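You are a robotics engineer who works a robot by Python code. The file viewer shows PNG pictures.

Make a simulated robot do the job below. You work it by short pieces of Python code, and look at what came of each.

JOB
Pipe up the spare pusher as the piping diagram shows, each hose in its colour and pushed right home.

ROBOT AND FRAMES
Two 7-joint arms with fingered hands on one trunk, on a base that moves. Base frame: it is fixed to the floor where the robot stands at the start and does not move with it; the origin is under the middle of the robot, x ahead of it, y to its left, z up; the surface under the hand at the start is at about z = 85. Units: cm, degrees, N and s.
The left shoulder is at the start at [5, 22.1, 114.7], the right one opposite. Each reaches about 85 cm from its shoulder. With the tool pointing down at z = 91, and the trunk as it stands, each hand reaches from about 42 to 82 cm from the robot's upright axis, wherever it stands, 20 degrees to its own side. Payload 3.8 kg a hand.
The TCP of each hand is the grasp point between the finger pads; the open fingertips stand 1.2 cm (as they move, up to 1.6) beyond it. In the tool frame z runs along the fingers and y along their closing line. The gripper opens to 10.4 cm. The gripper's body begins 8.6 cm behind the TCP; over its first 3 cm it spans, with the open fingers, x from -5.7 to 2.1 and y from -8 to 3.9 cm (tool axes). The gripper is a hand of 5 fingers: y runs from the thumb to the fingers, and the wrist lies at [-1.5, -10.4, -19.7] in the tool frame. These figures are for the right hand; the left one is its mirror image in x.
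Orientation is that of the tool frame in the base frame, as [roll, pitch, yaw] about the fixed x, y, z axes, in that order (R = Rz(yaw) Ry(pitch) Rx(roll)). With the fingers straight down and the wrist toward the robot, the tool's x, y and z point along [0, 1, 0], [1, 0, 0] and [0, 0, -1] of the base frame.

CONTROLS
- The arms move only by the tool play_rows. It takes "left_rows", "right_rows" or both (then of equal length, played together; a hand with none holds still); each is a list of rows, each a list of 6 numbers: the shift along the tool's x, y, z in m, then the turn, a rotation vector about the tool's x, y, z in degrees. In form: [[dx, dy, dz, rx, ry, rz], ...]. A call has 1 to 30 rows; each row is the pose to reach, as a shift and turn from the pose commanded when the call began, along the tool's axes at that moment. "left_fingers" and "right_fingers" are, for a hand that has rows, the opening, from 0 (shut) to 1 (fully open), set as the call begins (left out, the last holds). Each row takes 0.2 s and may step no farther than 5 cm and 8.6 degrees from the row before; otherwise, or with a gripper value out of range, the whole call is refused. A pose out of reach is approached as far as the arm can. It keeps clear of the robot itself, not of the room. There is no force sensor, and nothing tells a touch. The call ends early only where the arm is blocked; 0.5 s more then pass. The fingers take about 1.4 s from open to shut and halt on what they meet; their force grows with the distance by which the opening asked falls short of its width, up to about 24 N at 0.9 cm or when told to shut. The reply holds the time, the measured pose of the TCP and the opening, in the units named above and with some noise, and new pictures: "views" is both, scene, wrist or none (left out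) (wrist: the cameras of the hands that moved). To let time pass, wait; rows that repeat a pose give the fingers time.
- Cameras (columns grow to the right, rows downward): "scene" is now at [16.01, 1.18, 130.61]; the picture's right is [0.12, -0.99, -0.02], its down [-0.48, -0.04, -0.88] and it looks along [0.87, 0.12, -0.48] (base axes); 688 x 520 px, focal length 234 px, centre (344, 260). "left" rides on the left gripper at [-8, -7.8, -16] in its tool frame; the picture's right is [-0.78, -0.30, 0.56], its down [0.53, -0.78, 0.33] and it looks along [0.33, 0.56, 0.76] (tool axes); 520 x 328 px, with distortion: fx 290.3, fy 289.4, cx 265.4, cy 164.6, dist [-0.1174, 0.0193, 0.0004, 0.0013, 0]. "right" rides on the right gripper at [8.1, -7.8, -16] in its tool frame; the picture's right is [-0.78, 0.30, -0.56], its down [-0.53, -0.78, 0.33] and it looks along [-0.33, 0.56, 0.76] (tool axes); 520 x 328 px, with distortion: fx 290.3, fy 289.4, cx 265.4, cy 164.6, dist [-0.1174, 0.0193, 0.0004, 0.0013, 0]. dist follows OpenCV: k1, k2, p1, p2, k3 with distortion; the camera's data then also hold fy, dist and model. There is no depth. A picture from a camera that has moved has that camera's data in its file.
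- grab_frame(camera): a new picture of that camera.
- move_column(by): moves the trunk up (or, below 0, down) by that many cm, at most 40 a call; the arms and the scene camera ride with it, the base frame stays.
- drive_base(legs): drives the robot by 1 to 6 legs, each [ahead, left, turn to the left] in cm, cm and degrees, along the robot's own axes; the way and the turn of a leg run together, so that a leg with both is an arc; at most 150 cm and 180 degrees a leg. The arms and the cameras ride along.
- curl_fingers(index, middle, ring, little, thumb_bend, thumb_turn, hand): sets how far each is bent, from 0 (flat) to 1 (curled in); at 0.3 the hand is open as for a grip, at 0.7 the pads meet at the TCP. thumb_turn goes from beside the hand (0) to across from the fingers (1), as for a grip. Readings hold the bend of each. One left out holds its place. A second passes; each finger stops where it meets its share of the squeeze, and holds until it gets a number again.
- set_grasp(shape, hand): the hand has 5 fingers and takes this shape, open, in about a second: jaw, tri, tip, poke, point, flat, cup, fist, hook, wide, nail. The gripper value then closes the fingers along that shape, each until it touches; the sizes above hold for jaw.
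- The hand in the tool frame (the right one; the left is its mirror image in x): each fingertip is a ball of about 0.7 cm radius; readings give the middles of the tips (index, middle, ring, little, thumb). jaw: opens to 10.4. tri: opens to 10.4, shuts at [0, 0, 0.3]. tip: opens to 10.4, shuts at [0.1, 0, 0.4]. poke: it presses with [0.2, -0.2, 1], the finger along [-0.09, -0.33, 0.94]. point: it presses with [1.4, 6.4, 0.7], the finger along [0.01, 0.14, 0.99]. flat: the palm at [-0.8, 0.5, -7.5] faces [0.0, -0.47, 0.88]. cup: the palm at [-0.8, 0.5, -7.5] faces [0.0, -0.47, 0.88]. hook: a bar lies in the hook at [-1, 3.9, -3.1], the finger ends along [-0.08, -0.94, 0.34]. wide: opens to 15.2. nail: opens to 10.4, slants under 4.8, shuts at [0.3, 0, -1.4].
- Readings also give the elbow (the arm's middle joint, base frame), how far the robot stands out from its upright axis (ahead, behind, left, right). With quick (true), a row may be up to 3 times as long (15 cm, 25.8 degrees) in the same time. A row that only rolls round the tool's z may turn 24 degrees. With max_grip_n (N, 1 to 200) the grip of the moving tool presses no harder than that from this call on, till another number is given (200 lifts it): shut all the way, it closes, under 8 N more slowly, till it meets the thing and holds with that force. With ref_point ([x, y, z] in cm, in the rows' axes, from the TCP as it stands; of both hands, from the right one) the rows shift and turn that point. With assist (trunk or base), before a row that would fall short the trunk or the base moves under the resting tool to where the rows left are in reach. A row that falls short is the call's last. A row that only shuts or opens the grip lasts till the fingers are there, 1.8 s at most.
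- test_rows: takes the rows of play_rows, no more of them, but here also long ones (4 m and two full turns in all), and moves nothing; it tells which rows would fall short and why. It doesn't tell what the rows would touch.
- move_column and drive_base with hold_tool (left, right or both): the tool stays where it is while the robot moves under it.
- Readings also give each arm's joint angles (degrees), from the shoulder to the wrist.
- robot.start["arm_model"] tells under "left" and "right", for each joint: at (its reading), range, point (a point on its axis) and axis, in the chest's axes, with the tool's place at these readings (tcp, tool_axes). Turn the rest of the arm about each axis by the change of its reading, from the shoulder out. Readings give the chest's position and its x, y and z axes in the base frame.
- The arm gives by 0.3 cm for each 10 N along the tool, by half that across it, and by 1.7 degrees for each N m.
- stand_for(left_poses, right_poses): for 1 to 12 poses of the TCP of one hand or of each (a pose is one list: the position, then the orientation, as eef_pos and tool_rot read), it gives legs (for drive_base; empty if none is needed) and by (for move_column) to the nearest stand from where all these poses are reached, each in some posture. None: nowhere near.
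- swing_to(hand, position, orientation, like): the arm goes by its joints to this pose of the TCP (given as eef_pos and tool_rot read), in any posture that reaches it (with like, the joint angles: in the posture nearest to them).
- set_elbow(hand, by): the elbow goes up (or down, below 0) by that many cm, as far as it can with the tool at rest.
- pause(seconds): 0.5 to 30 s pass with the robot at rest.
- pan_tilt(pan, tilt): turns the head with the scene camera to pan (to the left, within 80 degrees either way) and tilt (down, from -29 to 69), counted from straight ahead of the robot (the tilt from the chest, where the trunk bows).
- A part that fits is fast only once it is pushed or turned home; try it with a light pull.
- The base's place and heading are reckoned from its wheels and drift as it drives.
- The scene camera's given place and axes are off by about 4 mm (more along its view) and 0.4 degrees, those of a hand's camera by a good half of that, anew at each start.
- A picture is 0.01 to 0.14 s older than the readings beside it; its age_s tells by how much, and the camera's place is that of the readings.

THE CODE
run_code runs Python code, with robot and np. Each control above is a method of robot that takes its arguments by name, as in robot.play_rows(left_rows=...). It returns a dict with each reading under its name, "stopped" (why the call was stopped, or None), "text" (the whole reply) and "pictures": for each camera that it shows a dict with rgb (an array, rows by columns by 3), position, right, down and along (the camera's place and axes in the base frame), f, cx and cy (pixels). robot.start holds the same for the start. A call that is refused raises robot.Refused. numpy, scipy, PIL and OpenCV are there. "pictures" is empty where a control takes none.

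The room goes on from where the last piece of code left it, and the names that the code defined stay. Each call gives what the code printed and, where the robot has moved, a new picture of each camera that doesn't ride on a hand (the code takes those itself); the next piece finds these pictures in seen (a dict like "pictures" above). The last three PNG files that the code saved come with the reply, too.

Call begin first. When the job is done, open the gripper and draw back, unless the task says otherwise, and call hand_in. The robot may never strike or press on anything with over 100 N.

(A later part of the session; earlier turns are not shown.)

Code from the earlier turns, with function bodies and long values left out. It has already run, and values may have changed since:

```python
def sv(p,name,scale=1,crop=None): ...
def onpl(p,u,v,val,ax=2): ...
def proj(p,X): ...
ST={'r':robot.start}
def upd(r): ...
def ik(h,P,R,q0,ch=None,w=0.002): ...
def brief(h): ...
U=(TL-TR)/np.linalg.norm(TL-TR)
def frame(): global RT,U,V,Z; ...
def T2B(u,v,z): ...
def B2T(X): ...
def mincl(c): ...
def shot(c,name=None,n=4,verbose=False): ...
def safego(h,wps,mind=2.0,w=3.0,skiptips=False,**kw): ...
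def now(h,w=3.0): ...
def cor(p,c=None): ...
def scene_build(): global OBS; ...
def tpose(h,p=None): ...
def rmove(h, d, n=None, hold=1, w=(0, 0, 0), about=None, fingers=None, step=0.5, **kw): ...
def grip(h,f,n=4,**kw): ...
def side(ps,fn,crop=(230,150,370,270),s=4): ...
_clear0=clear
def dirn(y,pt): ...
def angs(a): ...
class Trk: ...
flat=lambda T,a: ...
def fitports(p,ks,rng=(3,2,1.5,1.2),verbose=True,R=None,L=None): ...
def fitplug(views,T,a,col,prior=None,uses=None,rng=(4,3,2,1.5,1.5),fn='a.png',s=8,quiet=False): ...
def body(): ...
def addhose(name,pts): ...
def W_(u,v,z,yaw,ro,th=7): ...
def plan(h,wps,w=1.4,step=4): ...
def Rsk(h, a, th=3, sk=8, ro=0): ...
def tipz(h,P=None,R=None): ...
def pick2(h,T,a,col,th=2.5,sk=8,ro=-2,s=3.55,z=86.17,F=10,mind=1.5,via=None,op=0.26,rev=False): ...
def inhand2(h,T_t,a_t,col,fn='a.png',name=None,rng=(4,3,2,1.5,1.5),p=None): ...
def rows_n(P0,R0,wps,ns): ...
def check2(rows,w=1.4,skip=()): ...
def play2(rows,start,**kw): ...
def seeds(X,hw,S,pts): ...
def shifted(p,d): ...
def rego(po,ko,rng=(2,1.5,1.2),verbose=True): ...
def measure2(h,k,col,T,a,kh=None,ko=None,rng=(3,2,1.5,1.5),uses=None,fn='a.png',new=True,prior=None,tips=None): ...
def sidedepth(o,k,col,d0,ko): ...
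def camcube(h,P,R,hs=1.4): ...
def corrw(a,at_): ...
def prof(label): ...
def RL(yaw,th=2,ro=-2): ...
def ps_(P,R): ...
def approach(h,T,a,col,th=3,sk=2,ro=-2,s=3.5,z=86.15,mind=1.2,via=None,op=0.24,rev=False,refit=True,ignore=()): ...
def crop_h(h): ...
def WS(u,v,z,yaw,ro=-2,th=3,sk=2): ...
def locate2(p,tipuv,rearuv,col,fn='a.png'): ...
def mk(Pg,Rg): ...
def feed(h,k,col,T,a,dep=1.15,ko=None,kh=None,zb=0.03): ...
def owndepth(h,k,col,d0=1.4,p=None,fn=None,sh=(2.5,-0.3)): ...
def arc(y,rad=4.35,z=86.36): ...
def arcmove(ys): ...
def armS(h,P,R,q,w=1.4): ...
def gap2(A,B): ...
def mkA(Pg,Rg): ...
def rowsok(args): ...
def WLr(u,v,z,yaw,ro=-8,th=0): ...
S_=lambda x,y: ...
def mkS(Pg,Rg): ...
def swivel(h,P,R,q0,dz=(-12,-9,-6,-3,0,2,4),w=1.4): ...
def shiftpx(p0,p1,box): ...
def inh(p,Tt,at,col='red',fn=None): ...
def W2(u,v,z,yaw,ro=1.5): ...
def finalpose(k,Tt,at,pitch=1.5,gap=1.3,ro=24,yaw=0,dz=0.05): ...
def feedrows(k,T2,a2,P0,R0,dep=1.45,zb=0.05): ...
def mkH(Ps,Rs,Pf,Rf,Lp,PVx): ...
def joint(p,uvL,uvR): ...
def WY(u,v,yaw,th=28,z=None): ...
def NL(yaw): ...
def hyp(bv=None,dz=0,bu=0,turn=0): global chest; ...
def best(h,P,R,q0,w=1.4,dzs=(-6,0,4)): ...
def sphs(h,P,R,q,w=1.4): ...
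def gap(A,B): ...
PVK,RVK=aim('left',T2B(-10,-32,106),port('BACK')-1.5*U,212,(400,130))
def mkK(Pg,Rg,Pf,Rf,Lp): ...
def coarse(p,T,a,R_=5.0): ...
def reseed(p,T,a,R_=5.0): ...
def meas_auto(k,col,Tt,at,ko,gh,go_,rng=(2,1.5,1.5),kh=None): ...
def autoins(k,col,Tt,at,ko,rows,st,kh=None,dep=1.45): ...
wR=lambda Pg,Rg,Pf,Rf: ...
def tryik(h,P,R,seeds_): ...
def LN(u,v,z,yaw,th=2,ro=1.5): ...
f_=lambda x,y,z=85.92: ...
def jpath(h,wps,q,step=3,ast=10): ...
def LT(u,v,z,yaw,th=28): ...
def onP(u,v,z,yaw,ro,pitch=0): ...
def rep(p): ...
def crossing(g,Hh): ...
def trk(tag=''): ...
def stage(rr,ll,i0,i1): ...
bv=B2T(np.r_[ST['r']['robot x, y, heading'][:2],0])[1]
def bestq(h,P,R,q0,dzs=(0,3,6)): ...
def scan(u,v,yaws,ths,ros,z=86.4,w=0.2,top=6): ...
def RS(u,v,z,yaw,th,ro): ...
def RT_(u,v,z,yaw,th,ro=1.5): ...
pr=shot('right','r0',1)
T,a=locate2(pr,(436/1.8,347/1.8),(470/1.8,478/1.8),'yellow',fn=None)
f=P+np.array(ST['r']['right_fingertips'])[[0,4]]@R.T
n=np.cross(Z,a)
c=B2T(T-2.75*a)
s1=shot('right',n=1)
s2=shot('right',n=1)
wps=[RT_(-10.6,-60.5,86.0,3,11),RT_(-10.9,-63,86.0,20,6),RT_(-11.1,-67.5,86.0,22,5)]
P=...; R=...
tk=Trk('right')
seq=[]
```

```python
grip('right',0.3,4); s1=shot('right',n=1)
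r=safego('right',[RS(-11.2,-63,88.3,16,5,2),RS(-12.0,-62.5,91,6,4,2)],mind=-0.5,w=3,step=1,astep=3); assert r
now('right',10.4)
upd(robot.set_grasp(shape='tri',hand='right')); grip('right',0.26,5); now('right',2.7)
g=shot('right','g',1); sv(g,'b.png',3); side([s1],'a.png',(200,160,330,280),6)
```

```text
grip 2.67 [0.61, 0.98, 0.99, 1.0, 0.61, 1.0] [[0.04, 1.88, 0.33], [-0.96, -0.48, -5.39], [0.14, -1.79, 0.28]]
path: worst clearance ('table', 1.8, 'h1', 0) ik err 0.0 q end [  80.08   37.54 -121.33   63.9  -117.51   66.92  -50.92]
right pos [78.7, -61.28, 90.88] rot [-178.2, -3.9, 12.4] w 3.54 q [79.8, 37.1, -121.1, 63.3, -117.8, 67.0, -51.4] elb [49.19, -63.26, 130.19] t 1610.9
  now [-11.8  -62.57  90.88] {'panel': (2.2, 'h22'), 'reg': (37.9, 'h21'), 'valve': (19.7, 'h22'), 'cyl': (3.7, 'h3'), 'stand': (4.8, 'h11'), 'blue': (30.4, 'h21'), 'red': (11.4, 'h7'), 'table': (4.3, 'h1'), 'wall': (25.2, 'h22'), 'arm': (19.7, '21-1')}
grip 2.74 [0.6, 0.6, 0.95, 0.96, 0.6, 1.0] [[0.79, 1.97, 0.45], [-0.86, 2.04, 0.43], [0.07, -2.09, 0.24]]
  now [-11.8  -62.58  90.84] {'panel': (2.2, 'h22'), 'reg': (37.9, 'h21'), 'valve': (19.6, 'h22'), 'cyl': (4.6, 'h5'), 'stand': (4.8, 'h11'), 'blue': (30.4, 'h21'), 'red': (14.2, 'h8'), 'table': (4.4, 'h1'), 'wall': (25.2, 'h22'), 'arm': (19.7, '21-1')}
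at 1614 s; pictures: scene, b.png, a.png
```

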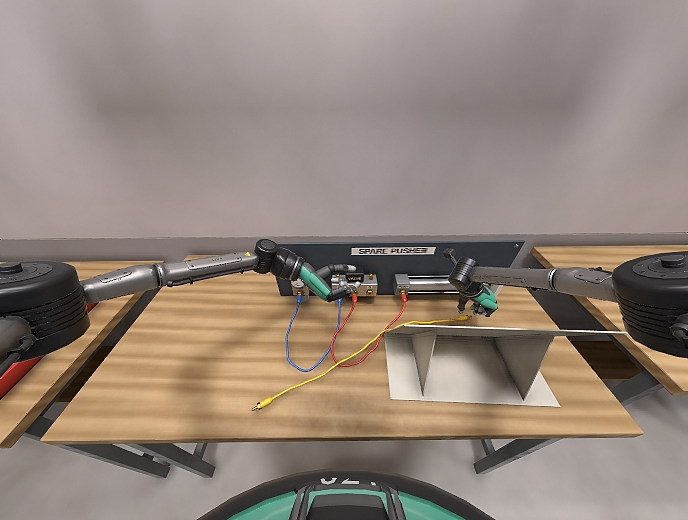

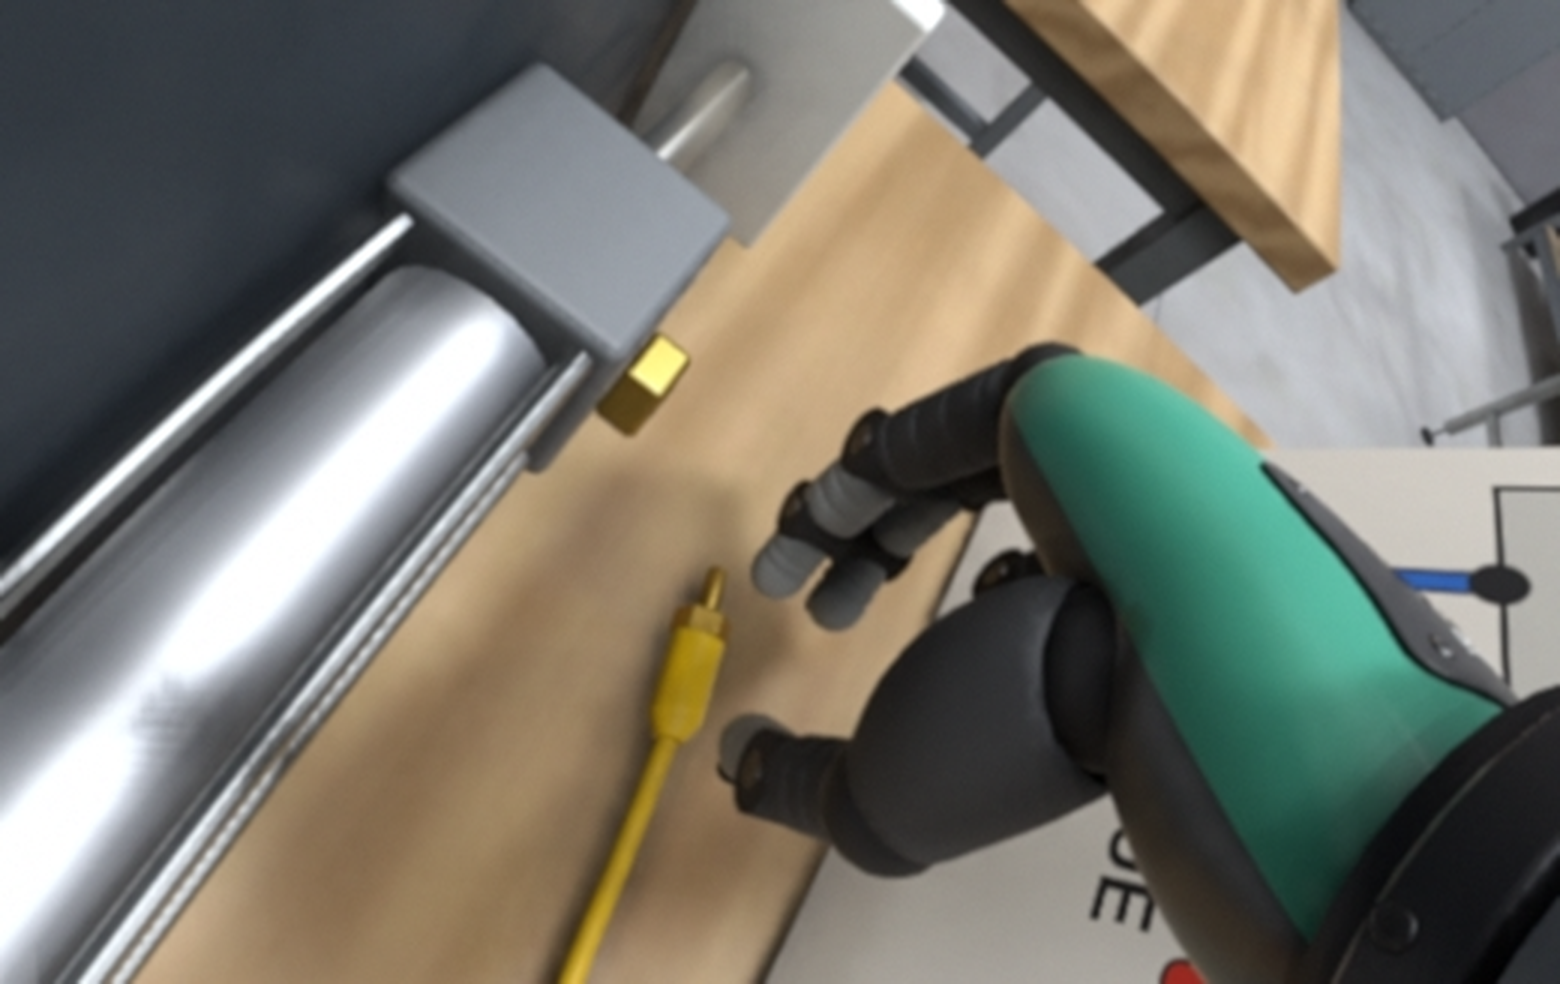

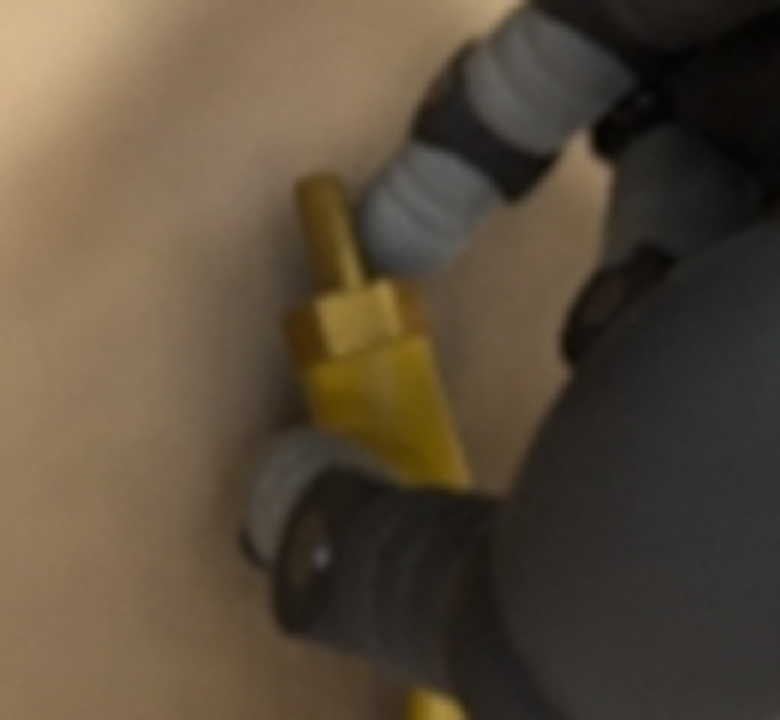

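```python
T,a=locate2(g,(719/3,568/3),(668/3,742/3),'yellow',fn=None); c=B2T(T-3.35*a); print(c)
q0=np.array(ST['r']['right_joint angles'])
for yaw in (-75,-62,-50,-40):
    print('yaw',yaw); scan(c[0],c[1],(yaw,),(2,5,8),(8,12,16,20,25,30),z=86.6,w=2.4,top=3)
```

```text
seed [-10.49 -66.02  85.92] (np.float64(-77.25922094989174), np.float64(0.0)) 5.152285274139247
plug tip [-10.46 -66.02  85.91] yaw,pitch [-76.06   0.16] n [58] sd [0.02 0.04 0.06 0.53 0.54]
[-11.27 -62.77  85.9 ]
yaw -75
-11.265181931816496 -62.76665380058609
   (1.0, -75, 5, 25, {'stand': (1.0, 'h6')}, 124)
   (0.9, -75, 8, 25, {'stand': (0.9, 'h6')}, 124)
   (0.7, -75, 2, 30, {'stand': (0.7, 'h6')}, 125)
yaw -62
-11.265181931816496 -62.76665380058609
   (0.9, -62, 2, 25, {'stand': (0.9, 'h13')}, 124)
   (0.7, -62, 5, 25, {'stand': (0.7, 'h13')}, 124)
   (0.5, -62, 8, 25, {'stand': (0.5, 'h13')}, 125)
yaw -50
-11.265181931816496 -62.76665380058609
   (0.9, -50, 5, 20, {'panel': (2.1, 'h22'), 'stand': (0.9, 'h13')}, 124)
   (0.7, -50, 2, 25, {'panel': (2.7, 'h22'), 'stand': (0.7, 'h13')}, 124)
   (0.7, -50, 8, 20, {'panel': (2.8, 'h22'), 'stand': (0.7, 'h13')}, 124)
yaw -40
-11.265181931816496 -62.76665380058609
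   (1.0, -40, 5, 20, {'panel': (1.5, 'h22'), 'stand': (1.0, 'h13')}, 125)
   (1.0, -40, 8, 16, {'panel': (1.4, 'h22'), 'stand': (1.0, 'h13')}, 124)
   (0.8, -40, 2, 25, {'panel': (1.8, 'h22'), 'stand': (0.8, 'h13')}, 125)
at 1614 s; pictures: none, as the robot has not moved
```

```python
pc=cor(g); print([B2T(onpl(pc,x/3-0.33,y/3-0.33,85.3)).round(2).tolist() for x,y in [(976,520),(945,590),(826,850),(757,982)]])
D=OBS['stand'].data; m=(D[:,2]<86)&(D[:,0]>-22)
for v0 in (-52,-60,-70): 
    mm=m&(abs(D[:,1]-v0)<1); print(v0,D[mm][:,0].max().round(2), [ (z0,D[(abs(D[:,1]-v0)<1)&(abs(D[:,2]-z0)<0.4)][:,0].max().round(2)) for z0 in (88,92,100,110)])
q=fitports(pc,['BACK'],rng=(6,4,3,2,1.5))
P,R=tpose('right',g); print(B2T(P))
```

```text
[[-17.99, -74.11, 85.3], [-17.83, -70.76, 85.3], [-17.34, -61.03, 85.3], [-16.97, -57.08, 85.3]]
-52 -16.66 [(88, np.float64(-18.03)), (92, np.float64(-20.42)), (100, np.float64(-24.9)), (110, np.float64(-30.71))]
-60 -17.02 [(88, np.float64(-18.39)), (92, np.float64(-20.78)), (100, np.float64(-25.23)), (110, np.float64(-31.07))]
-70 -17.44 [(88, np.float64(-18.81)), (92, np.float64(-21.23)), (100, np.float64(-25.68)), (110, np.float64(-31.49))]
port offset px [3.1  2.64] grow 0.48 n 87 mad 0.22
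[-11.8  -62.56  90.82]
at 1614 s; pictures: none, as the robot has not moved
```

```python
def RG(u,v,yaw,ro,th=2,zf=85.9,d=1.35):
    # plug centre (u,v) on the floor; finger tip centres at height zf, touching the plug
    R=Rsk('right',dirn(yaw,0),th,2,ro); n=np.cross(Z,dirn(yaw,0))
    F=T2B(u,v,zf)-1.36*n
    return F-R@np.array([0,d,0.4]),R
def cl(P,R,w=1.5,dzs=(0,)):
    q,e,ea=ik('right',P,R,q0,w=0.01); c=_clear0('right',P,R,w,q); return round(e+ea,1),q[3].round(0),{k_:v_ for k_,v_ in c.items() if v_[0]<3 and k_!='table'}
for yaw,ro in [(-70,22),(-70,25),(-62,21),(-62,23)]:
    print(yaw,ro,cl(*RG(c[0],c[1],yaw,ro,d=1.15),w=2.2))
for yaw,ro,u in [(-62,22,-10.6),(-45,20,-10.9),(-30,17,-11.3),(-15,12,-11.7),(0,7,-12.0),(10,1.5,-12.0)]:
    print(yaw,ro,u,cl(*RG(u,-64,yaw,ro,d=1.25)))
```

```text
-70 22 (np.float64(0.8), np.float64(14.0), {'stand': (1.0, 'h13')})
-70 25 (np.float64(0.1), np.float64(26.0), {'stand': (0.6, 'h13')})
-62 21 (np.float64(0.7), np.float64(15.0), {'stand': (0.9, 'h13')})
-62 23 (np.float64(0.2), np.float64(22.0), {'stand': (0.6, 'h13')})
-62 22 -10.6 (np.float64(1.6), np.float64(13.0), {'panel': (2.7, 'h22'), 'cyl': (2.8, 'h8'), 'stand': (1.5, 'h13')})
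-45 20 -10.9 (np.float64(0.6), np.float64(16.0), {'panel': (1.0, 'h22'), 'stand': (1.3, 'h13')})
-30 17 -11.3 (np.float64(0.2), np.float64(26.0), {'panel': (0.1, 'h22'), 'stand': (1.6, 'h13')})
-15 12 -11.7 (np.float64(0.1), np.float64(37.0), {'panel': (0.0, 'h22'), 'stand': (2.1, 'h13')})
0 7 -12.0 (np.float64(0.0), np.float64(47.0), {'panel': (1.3, 'h22'), 'stand': (2.5, 'h11')})
10 1.5 -12.0 (np.float64(0.0), np.float64(54.0), {'panel': (2.8, 'h22'), 'stand': (2.2, 'fa4')})
at 1614 s; pictures: none, as the robot has not moved
```

```python
for dz in (-3,-5):
    hyp(bv,dz); print('dz',dz)
    print('  start',cl(*RG(c[0],c[1],-64,21,3,d=1.15),w=2.2))
    for yaw,ro,u,th in [(-62,21,-10.7,3),(-45,19,-10.9,6),(-30,16,-11.2,8),(-15,12,-11.6,7),(0,7,-12.0,4),(10,1.5,-12.0,2)]:
        P,R=RG(u,-65,yaw,ro,th,d=1.25); print('  ',yaw,ro,u,cl(P,R),camcube('right',P,R)[:,0].max().round(1))
    print('   left view',[ (round(sum(ik('left',PVK,RVK,np.array(ST['r']['left_joint angles']),w=0.01)[1:]),2)), mincl(_clear0('left',PVK,RVK,2.7,ik('left',PVK,RVK,np.array(ST['r']['left_joint angles']),w=0.01)[0]))])
hyp(); brief('left'); now('left',2.7)
```

```text
dz -3
  start (np.float64(0.1), np.float64(31.0), {'stand': (0.8, 'h13')})
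   -62 21 -10.7 (np.float64(0.3), np.float64(19.0), {'panel': (2.7, 'h22'), 'cyl': (2.9, 'h8'), 'stand': (1.5, 'h13')}) -3.6
   -45 19 -10.9 (np.float64(0.1), np.float64(36.0), {'panel': (1.7, 'h22'), 'stand': (1.1, 'h13')}) -2.8
   -30 16 -11.2 (np.float64(0.0), np.float64(46.0), {'panel': (1.5, 'h22'), 'stand': (1.1, 'h13')}) -2.9
   -15 12 -11.6 (np.float64(0.0), np.float64(52.0), {'panel': (1.4, 'h22'), 'stand': (1.6, 'h13')}) -2.6
   0 7 -12.0 (np.float64(0.0), np.float64(57.0), {'panel': (1.9, 'h22'), 'stand': (2.1, 'fa4')}) -2.9
   10 1.5 -12.0 (np.float64(0.0), np.float64(60.0), {'panel': (2.8, 'h22'), 'stand': (1.7, 'fa4')}) -3.9
   left view [np.float64(0.06), ('stand', 4.0, 'h16')]
dz -5
  start (np.float64(0.0), np.float64(38.0), {'stand': (0.8, 'h13')})
   -62 21 -10.7 (np.float64(0.1), np.float64(29.0), {'panel': (2.7, 'h22'), 'cyl': (2.9, 'h8'), 'stand': (1.5, 'h13')}) -3.6
   -45 19 -10.9 (np.float64(0.0), np.float64(42.0), {'panel': (1.7, 'h22'), 'stand': (1.1, 'h13')}) -2.8
   -30 16 -11.2 (np.float64(0.0), np.float64(51.0), {'panel': (1.5, 'h22'), 'stand': (1.1, 'h13')}) -2.9
   -15 12 -11.6 (np.float64(0.0), np.float64(56.0), {'panel': (1.4, 'h22'), 'stand': (1.6, 'h13')}) -2.6
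   0 7 -12.0 (np.float64(0.0), np.float64(61.0), {'panel': (1.9, 'h22'), 'stand': (1.7, 'fa4')}) -2.9
   10 1.5 -12.0 (np.float64(0.0), np.float64(64.0), {'panel': (2.8, 'h22'), 'stand': (1.3, 'fa4')}) -3.9
   left view [np.float64(0.05), ('stand', 4.0, 'h16')]
left pos [71.54, -25.22, 108.99] rot [-89.1, -45.2, -152.9] w 2.66 q [75.0, 37.9, -99.5, 78.9, -23.6, 47.8, -44.9] elb [42.45, 12.05, 128.86] t 1614.2
  now [-15.03 -25.95 108.99] {'panel': (6.9, 'h22'), 'reg': (3.7, 'h22'), 'valve': (12.6, 'h0'), 'cyl': (20.1, 'h0'), 'stand': (12.5, 'h4'), 'blue': (13.2, 'h22'), 'red': (13.8, 'h3'), 'table': (19.2, 'h5'), 'wall': (29.9, 'h22'), 'arm': (19.6, '1-21')}
at 1614 s; pictures: none, as the robot has not moved
```

```python
r=upd(robot.move_column(by=-3,hold_tool='both')); print(r['text'][:150]); brief('right'); now('right',2.7); now('left',2.7)
q0=np.array(ST['r']['right_joint angles'])
Pg,Rg=RG(c[0],c[1],-64,21,3,d=1.15)
wps=[RS(-12.5,-62.5,92.5,-25,10,18),(Pg+[0,0,5.0]-0.8*U,Rg),(Pg+[0,0,2.0],Rg)]
plan('right',wps+[(Pg,Rg)],w=2.2,step=3)
```

```text
time: 1615.4
left_eef_pos: [71.58, -25.06, 109.13]
left_tool_rot: [-89.1, -45.2, -152.9]
left_gripper_width: 2.66
left_shape: tip
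left_bend: [0.6, 0.9
right pos [78.7, -61.31, 90.9] rot [-178.4, -3.9, 12.5] w 2.74 q [84.4, 40.2, -121.5, 68.9, -117.5, 69.8, -51.4] elb [48.91, -64.39, 128.87] t 1615.4
  now [-11.8 -62.6  90.9] {'panel': (2.2, 'h22'), 'reg': (37.9, 'h21'), 'valve': (19.6, 'h22'), 'cyl': (4.6, 'h5'), 'stand': (4.8, 'h11'), 'blue': (30.4, 'h21'), 'red': (14.2, 'h8'), 'table': (4.4, 'h1'), 'wall': (25.2, 'h22'), 'arm': (19.8, '21-1')}
  now [-14.97 -25.8  109.13] {'panel': (6.9, 'h22'), 'reg': (3.8, 'h22'), 'valve': (12.7, 'h0'), 'cyl': (20.3, 'h0'), 'stand': (12.7, 'h4'), 'blue': (13.3, 'h22'), 'red': (13.9, 'h3'), 'table': (19.3, 'h5'), 'wall': (29.9, 'h22'), 'arm': (19.8, '1-21')}
[-12. -63.  92.] [  84.   42. -119.   69. -113.   71.  -45.] [-42. -63. 129.] 0.0 {'panel': (2.2, 'h22'), 'stand': (4.1, 'h11'), 'table': (4.8, 'h1')}
[-12. -63.  92.] [  84.   44. -116.   69. -109.   72.  -38.] [-43. -64. 129.] 0.0 {'panel': (2.8, 'h22'), 'stand': (3.4, 'h13')}
[-13. -63.  93.] [  83.   46. -113.   69. -104.   71.  -31.] [-43. -65. 129.] 0.0 {'panel': (4.0, 'h22'), 'stand': (2.7, 'h13')}
[-12. -63.  92.] [  82.   44. -111.   63.  -99.   74.  -25.] [-43. -64. 129.] 0.0 {'panel': (3.8, 'h22'), 'stand': (2.4, 'h13')}
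[-12. -63.  92.] [  80.   41. -109.   57.  -94.   77.  -19.] [-42. -63. 128.] 0.0 {'panel': (4.0, 'h22'), 'cyl': (4.7, 'h8'), 'stand': (2.4, 'h13'), 'table': (4.9, 'h1')}
[-12. -63.  92.] [  78.   39. -107.   50.  -89.   80.  -14.] [-41. -62. 127.] 0.0 {'panel': (4.5, 'h22'), 'cyl': (4.3, 'h8'), 'stand': (2.6, 'h13'), 'table': (4.7, 'h1')}
[-12. -63.  90.] [  76.   36. -107.   45.  -89.   78.  -16.] [-41. -60. 126.] 0.0 {'panel': (4.0, 'h22'), 'cyl': (3.7, 'h8'), 'stand': (2.2, 'h13'), 'table': (3.2, 'h1')}
[-12. -63.  89.] [  74.   32. -106.   39.  -88.   77.  -18.] [-40. -59. 125.] 0.0 {'panel': (3.6, 'h22'), 'cyl': (3.3, 'h8'), 'stand': (1.8, 'h13'), 'table': (1.7, 'h1')}
[-12. -63.  87.] [  71.   29. -106.   32.  -88.   76.  -21.] [-40. -57. 123.] 0.0 {'panel': (3.6, 'h22'), 'cyl': (3.3, 'h8'), 'stand': (0.8, 'h13'), 'table': (-0.3, 'h1')}
at 1615 s; pictures: scene
```

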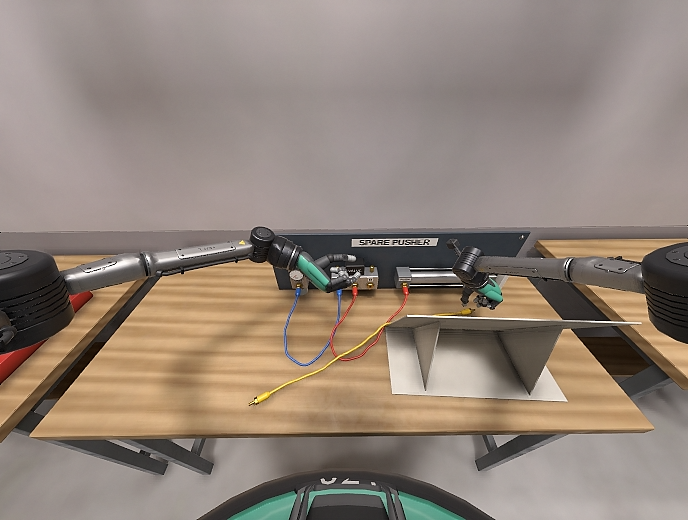

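```python
r=safego('right',wps,mind=1.5,w=2.2,step=1.5,astep=4,fingers=0.21); assert r
now('right',2.2); upd(robot.pause(seconds=0.5)); g=shot('right','g',1); pl=shot('left','l0',2); sv(pl,'b.png',6,(270,80,450,250))
pc=cor(g); T=reseed(pc,T,a); T[2]=85.92
T,a=fitplug([pc],T,a,'yellow',flat,rng=(3,2,1.5,1.5))
P,R=tpose('right',g); f=P+np.array(ST['r']['right_fingertips'])[[0,1,4]]@R.T; n=np.cross(Z,a)
print('tips s,lat,z',[(round(float((T-x)@a),2),round(float((x-T)@n),2),round(x[2],2)) for x in f])
```

```text
path: worst clearance ('table', 1.7, 'h1', 11) ik err 0.02 q end [  73.83   32.42 -106.22   38.98  -88.32   77.21  -18.2 ]
right pos [78.62, -61.54, 88.56] rot [-159.0, -3.2, -57.0] w 2.23 q [73.4, 33.0, -104.8, 39.9, -89.4, 77.6, -17.8] elb [49.32, -60.66, 124.55] t 1620.2
  now [-11.9  -62.82  88.56] {'panel': (3.8, 'h22'), 'reg': (42.9, 'h21'), 'valve': (23.3, 'h21'), 'cyl': (3.5, 'h8'), 'stand': (1.6, 'h13'), 'blue': (35.2, 'h21'), 'red': (16.2, 'h19'), 'table': (1.5, 'h1'), 'wall': (26.8, 'h22'), 'arm': (26.4, '21-1')}
  coarse [ 3. -1.] 0.101
plug tip [-10.68 -66.01  85.91] yaw,pitch [-76.45   0.1 ] n [60] sd [0.02 0.02 0.06 0.42 0.57]
tips s,lat,z [(2.18, -1.75, np.float64(87.53)), (3.9, -2.18, np.float64(87.33)), (3.93, 1.36, np.float64(88.84))]
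at 1621 s; pictures: scene, b.png, a.png
```

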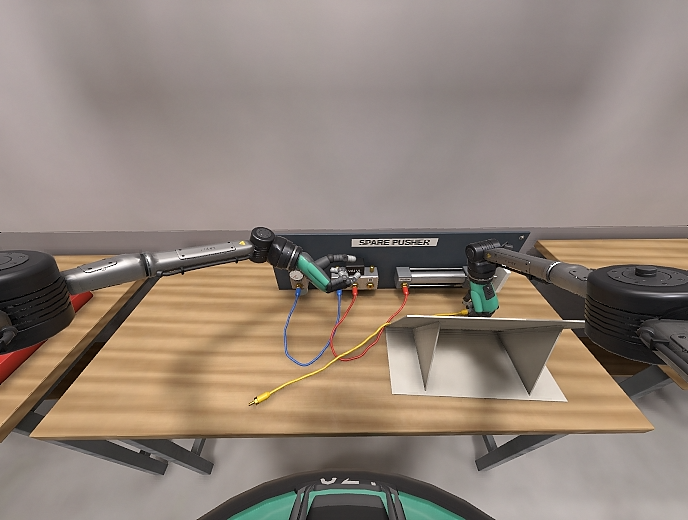

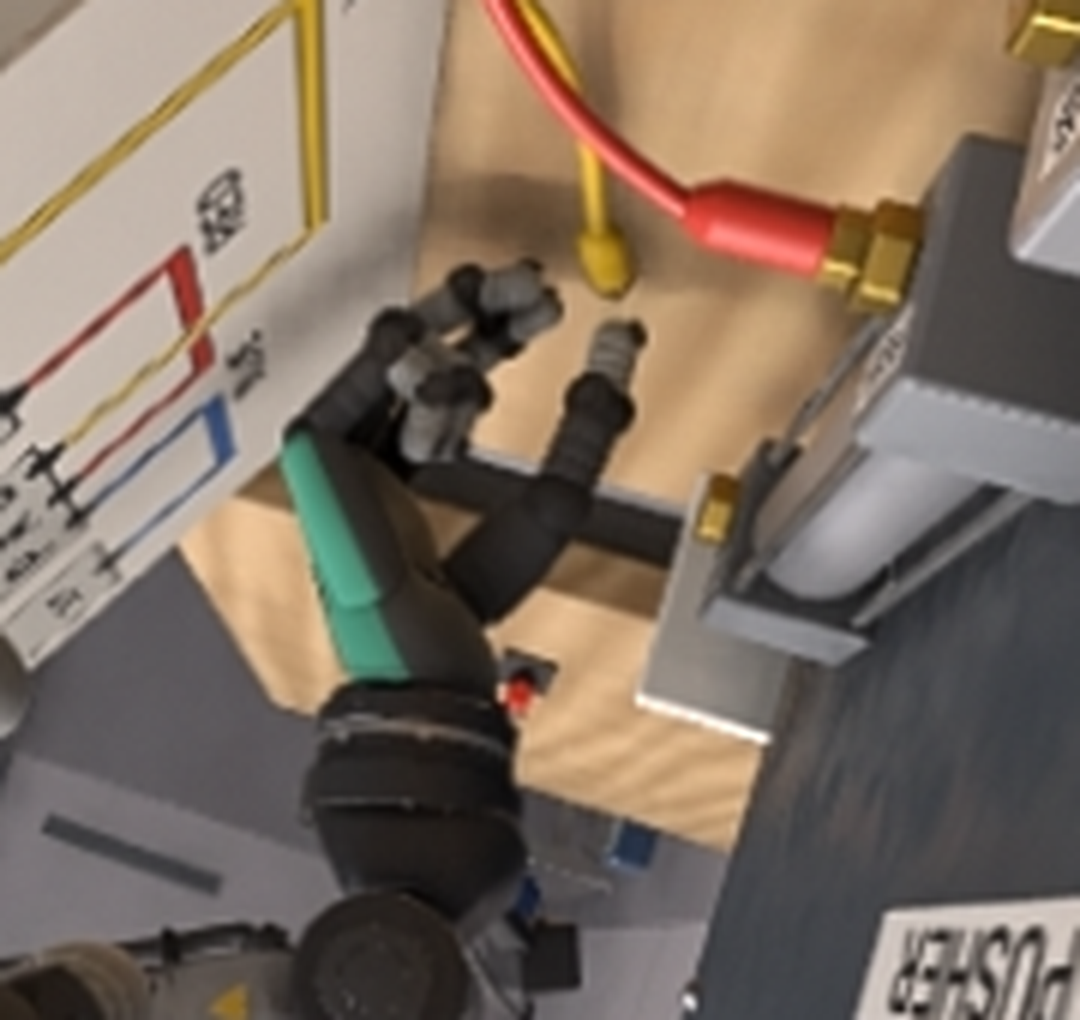

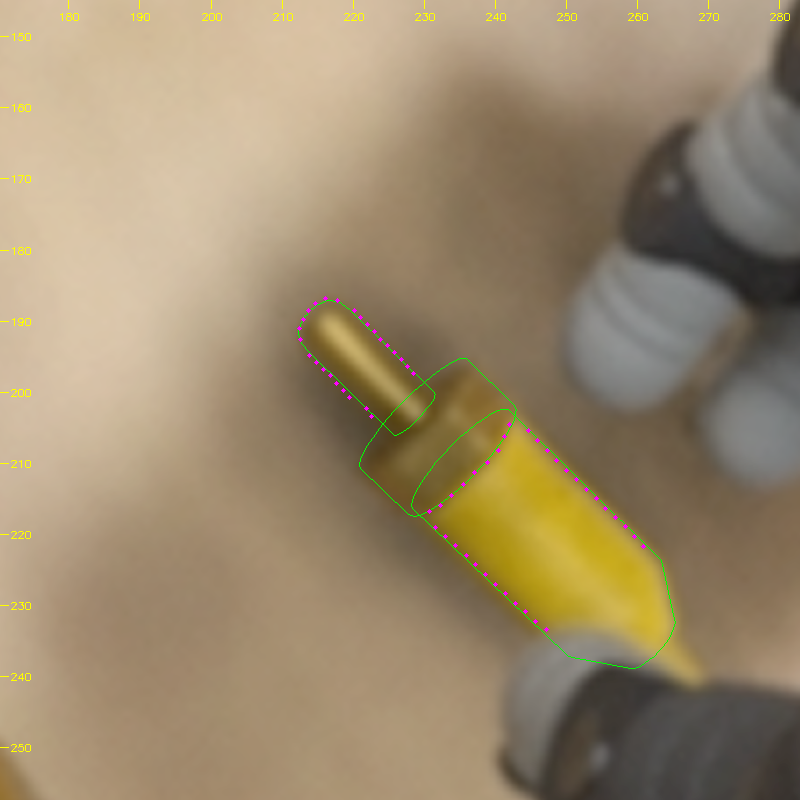

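```python
c=B2T(T-3.45*a); tk=Trk('right')
Pg,Rg=RG(c[0],c[1],-68,20,3,d=1.5); q0=np.array(ST['r']['right_joint angles']); print(cl(Pg+[0,0,0.12],Rg,2.2))
def tipsrel(g,T,a):
    P,R=tpose('right',g); f=P+np.array(ST['r']['right_fingertips'])[[0,1,4]]@R.T; n=np.cross(Z,a)
    print('tips s,lat,z',[(round(float((T-x)@a),2),round(float((x-T)@n),2),round(float(x[2]),2)) for x in f])
tk.to(Pg+[0,0,1.3],Rg); tipsrel(shot('right',n=1),T,a)
tk.to(Pg+[0,0,0.15],Rg,step=0.3); s1=shot('right',n=1); tipsrel(s1,T,a); now('right',2.2)
pl=shot('left','l0',2); sv(pl,'b.png',7,(300,90,420,200)); side([s1],'a.png',(200,160,330,280),6)
```

```text
(np.float64(0.1), np.float64(28.0), {'stand': (1.2, 'h13')})
to [-11.59 -62.62  88.09] meas-target [-0.06 -0.04  0.21] [0.15 0.04 0.12] [ 0.23  0.19 -0.19] w 2.23
tips s,lat,z [(2.32, -1.58, 87.41), (4.06, -1.89, 87.22), (3.84, 1.68, 88.66)]
to [-11.59 -62.62  86.94] meas-target [ 0.09 -0.02 -0.07] [-0.03  0.06  0.04] [-0.17  0.16 -0.21] w 2.23
tips s,lat,z [(2.3, -1.42, 85.99), (4.04, -1.73, 85.79), (3.83, 1.83, 87.22)]
  now [-11.62 -62.56  86.98] {'panel': (3.6, 'h22'), 'reg': (42.1, 'h21'), 'valve': (22.1, 'h21'), 'cyl': (3.1, 'h8'), 'stand': (1.3, 'h13'), 'blue': (34.0, 'h21'), 'red': (14.9, 'h19'), 'table': (-0.0, 'h1'), 'wall': (26.6, 'h22'), 'arm': (26.0, '21-1')}
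at 1623 s; pictures: scene, b.png, a.png
```

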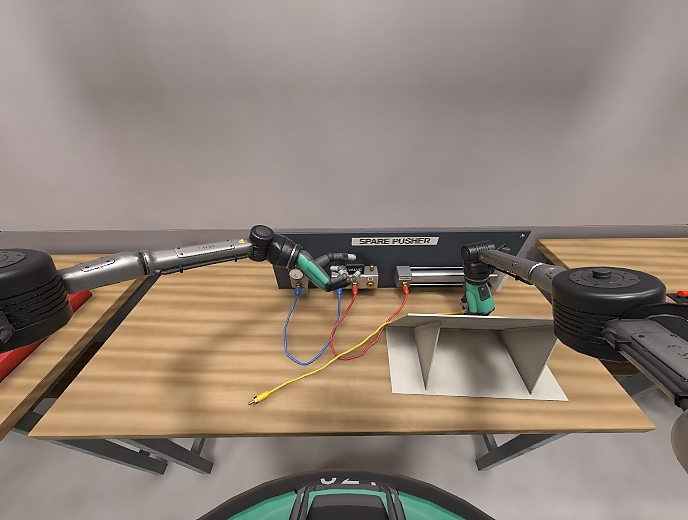

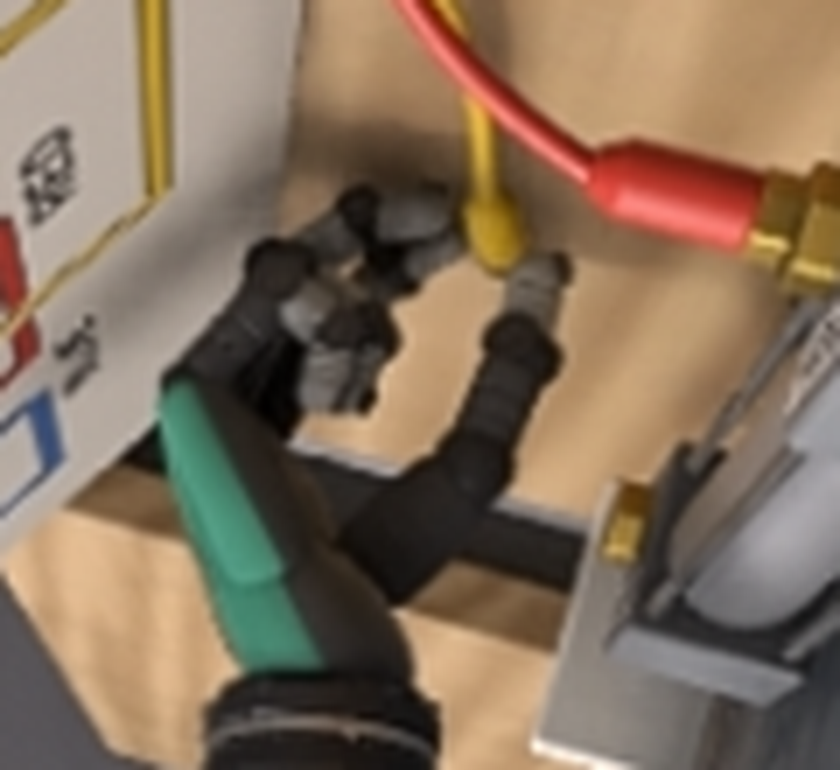

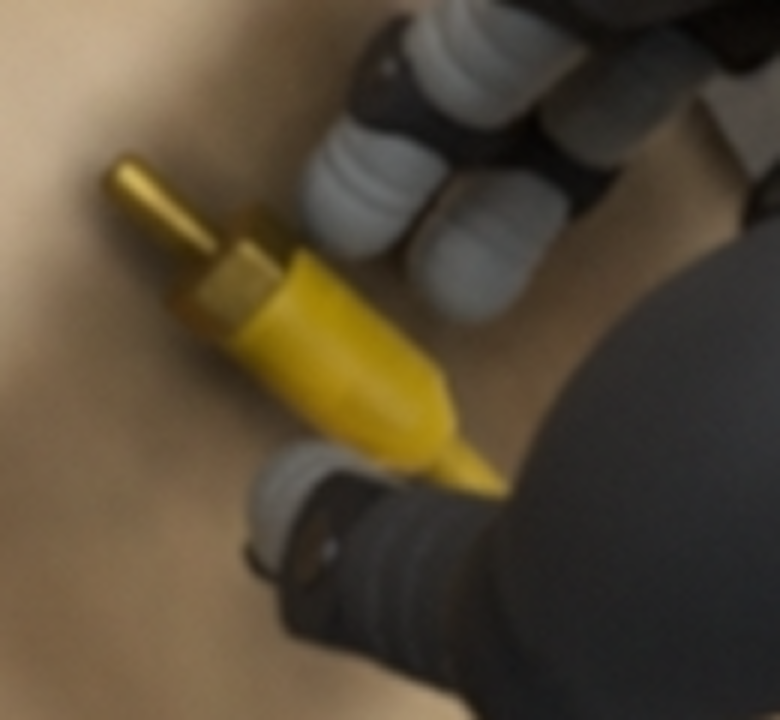

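```python
grip('right',0,7,max_grip_n=3); s2=shot('right',n=1); print(tipz('right'))
pl=shot('left','l0',2); sv(pl,'b.png',7,(300,90,420,200))
pc=cor(s2); T=reseed(pc,T,a); T[2]=85.92; T,a=fitplug([pc],T,dirn(-70,0),'yellow',flat,rng=(3,2,1.5,1.5)); tipsrel(s2,T,a); now('right',1.4)
```

```text
grip 0.28 [0.69, 0.7, 0.98, 0.99, 0.68, 1.0] [[0.96, 0.84, 0.42], [-0.7, 0.73, 0.27], [-0.04, -1.06, 0.33]]
[86.44 86.52 87.1 ]
  coarse [ 3.5 -2.5] 0.01
Traceback (most recent call last):
  File "code350", line 3, in <module>
    pc=cor(s2); T=reseed(pc,T,a); T[2]=85.92; T,a=fitplug([pc],T,dirn(-70,0),'yellow',flat,rng=(3,2,1.5,1.5)); tipsrel(s2,T,a); now('right',1.4)
                                                  ~~~~~~~^^^^^^^^^^^^^^^^^^^^^^^^^^^^^^^^^^^^^^^^^^^^^^^^^^^^
  File "code54", line 57, in fitplug
    so=least_squares(f,x,x_scale=[.1,.1,.1,2,2]); x=so.x
  File "code54", line 55, in f
    r=np.concatenate(r); r=np.sign(r)*np.sqrt(2*np.log1p(r*r/2))
ValueError: need at least one array to concatenate
at 1626 s; pictures: scene, b.png
```

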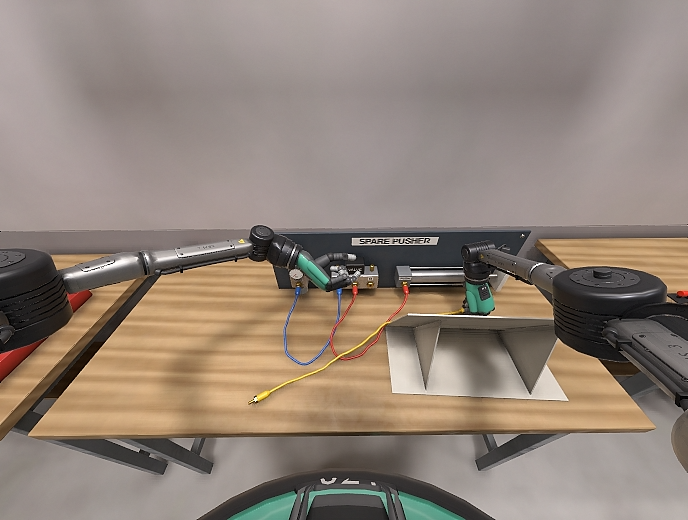

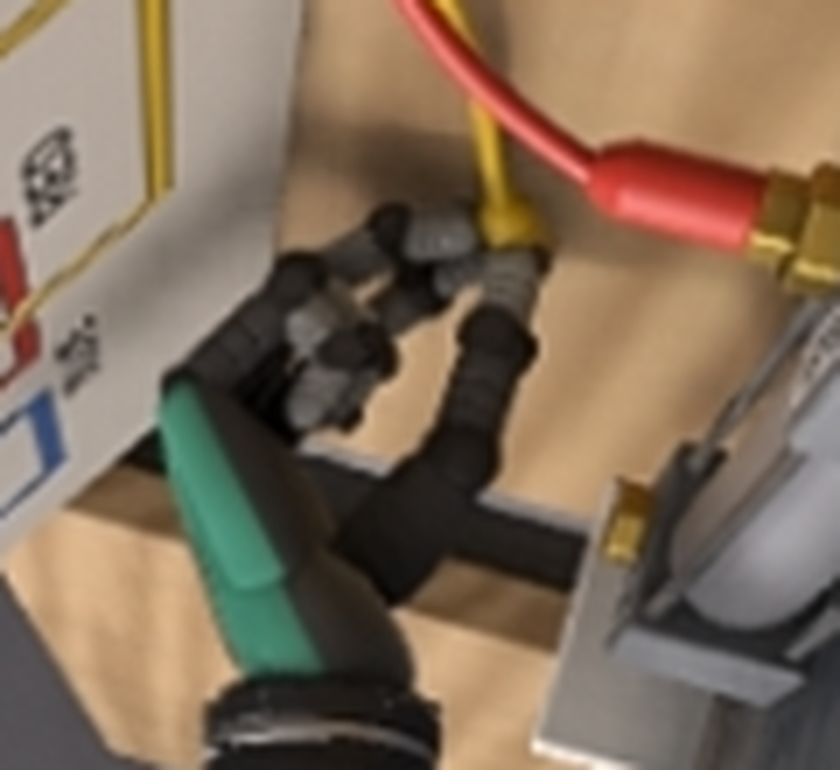

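```python
grip('right',0.21,5); rmove('right',[0,0,0.9],step=0.45); upd(robot.set_elbow(hand='right',by=1.5)); now('right',2.2)
g=shot('right','g',1); pc=cor(g); sv(g,'b.png',6,(190,160,330,290)); print(proj(pc,T2B(-10.4,-66,85.92)),B2T(T))
```

```text
grip 2.24 [0.61, 0.62, 0.95, 0.96, 0.61, 1.0] [[0.87, 1.83, 0.45], [-0.79, 1.72, 0.34], [0.02, -1.86, 0.32]]
rmove right asked [0.  0.  0.9] got [ 0.05 -0.17  0.92] rot [-0.09  0.04  0.02] at [-11.48 -62.66  87.92] w 2.24
  now [-11.38 -62.69  87.86] {'panel': (3.3, 'h22'), 'reg': (42.3, 'h21'), 'valve': (22.4, 'h21'), 'cyl': (2.8, 'h8'), 'stand': (1.9, 'h13'), 'blue': (34.5, 'h21'), 'red': (15.4, 'h18'), 'table': (0.9, 'h1'), 'wall': (26.3, 'h22'), 'arm': (26.2, '21-1')}
[214.11 189.96] [-10.96 -66.01  85.92]
at 1629 s; pictures: scene, b.png
```

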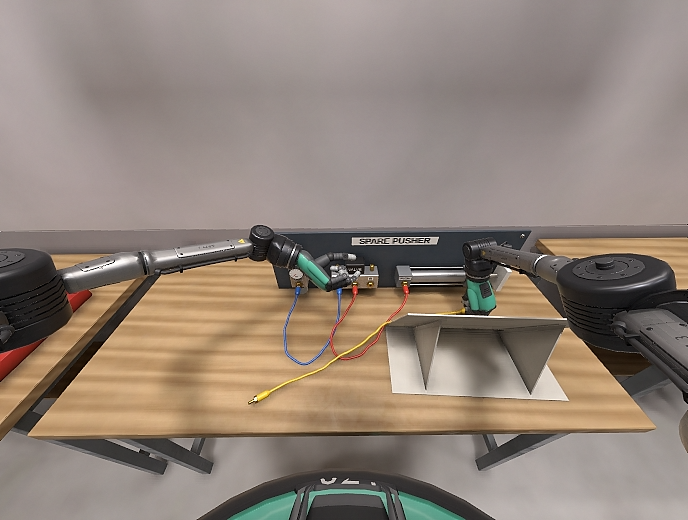

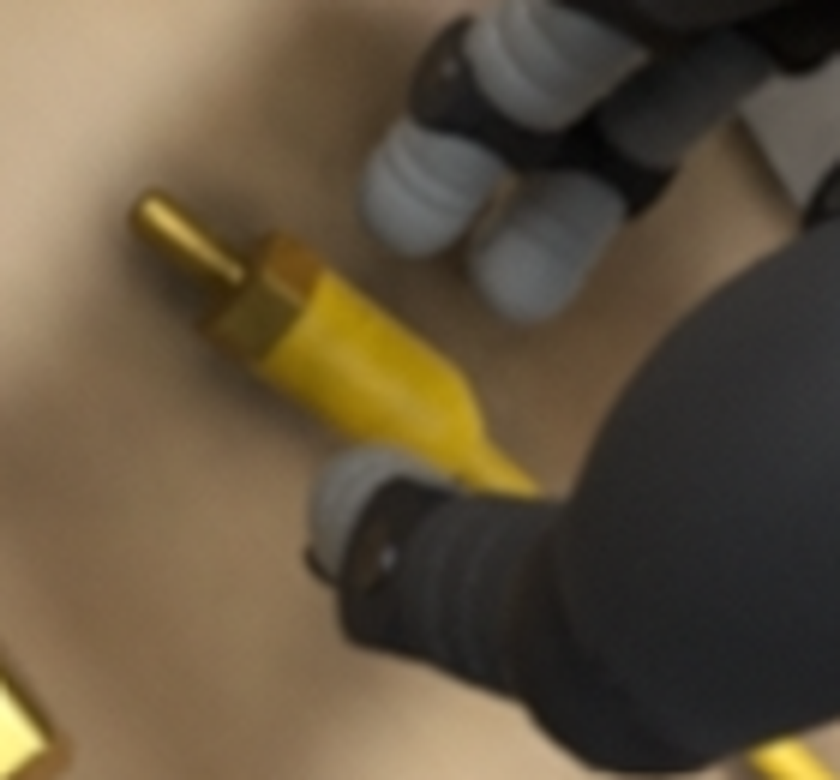

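```python
T,a=locate2(g,(190+142/6-0.4,160+203/6-0.4),(190+480/6-0.4,160+456/6-0.4),'yellow',fn=None)
rmove('right',[0,0,0.5]); grip('right',0.105,4,max_grip_n=6)
f=np.array(ST['r']['right_fingertips']); d_=f[:2,1].mean(); print(d_,f[4])
yaw=angs(a)[0]; c=B2T(T-3.4*a); q0=np.array(ST['r']['right_joint angles'])
for ro in (16,18,20): print(ro,cl(*RG(c[0],c[1],yaw+3,ro,2,d=d_),1.3))
```

```text
seed [-10.21 -65.84  85.92] (np.float64(-73.92918282510514), np.float64(0.0)) 5.289316250194737
plug tip [-10.15 -65.9   85.92] yaw,pitch [-73.28   0.03] n [59] sd [0.02 0.02 0.06 0.38 0.57]
rmove right asked [0.  0.  0.5] got [-0.01 -0.01  0.6 ] rot [0.13 0.05 0.08] at [-11.49 -62.64  88.46] w 2.24
grip 0.97 [0.66, 0.66, 0.95, 0.96, 0.66, 1.0] [[0.95, 1.18, 0.38], [-0.86, 1.21, 0.4], [-0.11, -1.34, 0.32]]
1.1949999999999998 [-0.11 -1.34  0.32]
16 (np.float64(1.5), np.float64(12.0), {'panel': (2.2, 'h21'), 'cyl': (2.7, 'h8'), 'stand': (1.8, 'h13')})
18 (np.float64(0.5), np.float64(14.0), {'panel': (2.9, 'h22'), 'cyl': (2.9, 'h8'), 'stand': (1.5, 'h13')})
20 (np.float64(0.1), np.float64(24.0), {'stand': (1.3, 'h13')})
at 1631 s; pictures: scene
```

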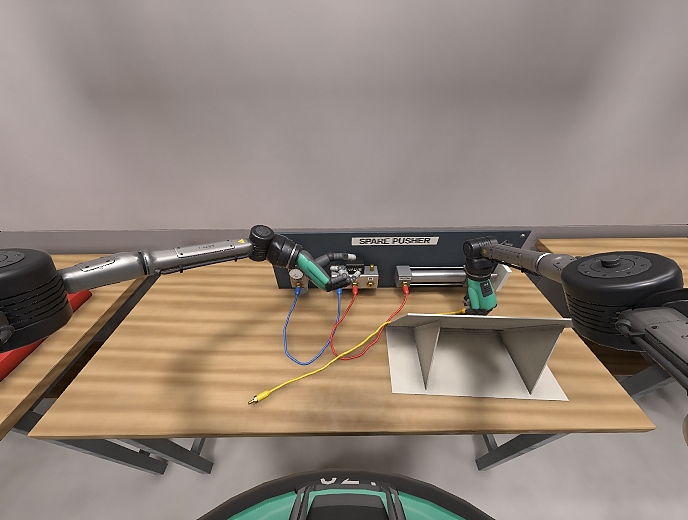

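```python
for dz in (-3,-5):
    hyp(bv,dz)
    for ro in (12,14,16): 
        P,R=RG(c[0],c[1],yaw+2,ro,2,d=d_); print(dz,ro,cl(P,R,1.3),camcube('right',P,R)[:,0].max().round(1))
hyp()
```

```text
-3 12 (np.float64(2.1), np.float64(12.0), {'panel': (0.7, 'h21'), 'cyl': (2.3, 'h8'), 'stand': (1.7, 'fa2')}) -1.8
-3 14 (np.float64(1.0), np.float64(13.0), {'panel': (1.4, 'h21'), 'cyl': (2.5, 'h8'), 'stand': (1.8, 'fa2')}) -2.5
-3 16 (np.float64(0.1), np.float64(19.0), {'panel': (2.2, 'h21'), 'cyl': (2.7, 'h8'), 'stand': (1.8, 'h13')}) -3.1
-5 12 (np.float64(1.1), np.float64(12.0), {'panel': (0.7, 'h21'), 'cyl': (2.3, 'h8'), 'stand': (1.0, 'fa2')}) -1.8
-5 14 (np.float64(0.2), np.float64(18.0), {'panel': (1.4, 'h21'), 'cyl': (2.5, 'h8'), 'stand': (1.5, 'fa2')}) -2.5
-5 16 (np.float64(0.0), np.float64(29.0), {'panel': (2.2, 'h21'), 'cyl': (2.7, 'h8'), 'stand': (1.8, 'h13')}) -3.1
at 1631 s; pictures: none, as the robot has not moved
```

```python
Pg,Rg=RG(c[0],c[1],yaw+3,20.5,2,zf=85.88,d=d_+0.03); tk=Trk('right')
tk.to(Pg+[0,0,1.0],Rg); tipsrel(shot('right',n=1),T,a)
tk.to(Pg+[0,0,0.4],Rg,step=0.3); tipsrel(shot('right',n=1),T,a)
tk.to(Pg,Rg,step=0.2); s1=shot('right',n=1); now('right',1.3)
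pl=shot('left','l0',2); sv(pl,'b.png',7,(300,90,420,200))
T,a=fitplug([cor(s1)],T,a,'yellow',flat,rng=(4,3,2,1.5,1.5)); tipsrel(s1,T,a)
```

```text
to [-11.47 -62.71  87.68] meas-target [-0.14  0.2  -0.  ] [-0.07  0.03  0.07] [ 0.26 -0.29  0.03] w 0.97
tips s,lat,z [(2.62, -1.32, 86.95), (4.42, -1.48, 86.84), (3.88, 0.92, 87.85)]
to [-11.47 -62.71  87.08] meas-target [0.01 0.15 0.08] [-0.    0.11  0.04] [ 0.37 -0.23  0.17] w 0.97
tips s,lat,z [(2.53, -1.19, 86.43), (4.33, -1.35, 86.33), (3.8, 1.05, 87.34)]
to [-11.47 -62.71  86.68] meas-target [-0.03 -0.08  0.05] [ 0.05 -0.07 -0.03] [-0.3  -0.29  0.11] w 1.18
  now [-11.43 -62.77  86.65] {'panel': (3.7, 'h22'), 'reg': (42.6, 'h21'), 'valve': (22.5, 'h21'), 'cyl': (3.1, 'h8'), 'stand': (1.3, 'h13'), 'blue': (34.4, 'h21'), 'red': (15.2, 'h19'), 'table': (-0.2, 'h1'), 'wall': (26.7, 'h22'), 'arm': (26.6, '21-1')}
plug tip [-10.09 -65.97  85.93] yaw,pitch [-73.26  -0.02] n [49] sd [0.02 0.02 0.06 0.38 0.57]
tips s,lat,z [(2.4, -1.33, 86.01), (4.2, -1.48, 85.89), (3.68, 0.92, 86.9)]
at 1634 s; pictures: scene, b.png, a.png
```

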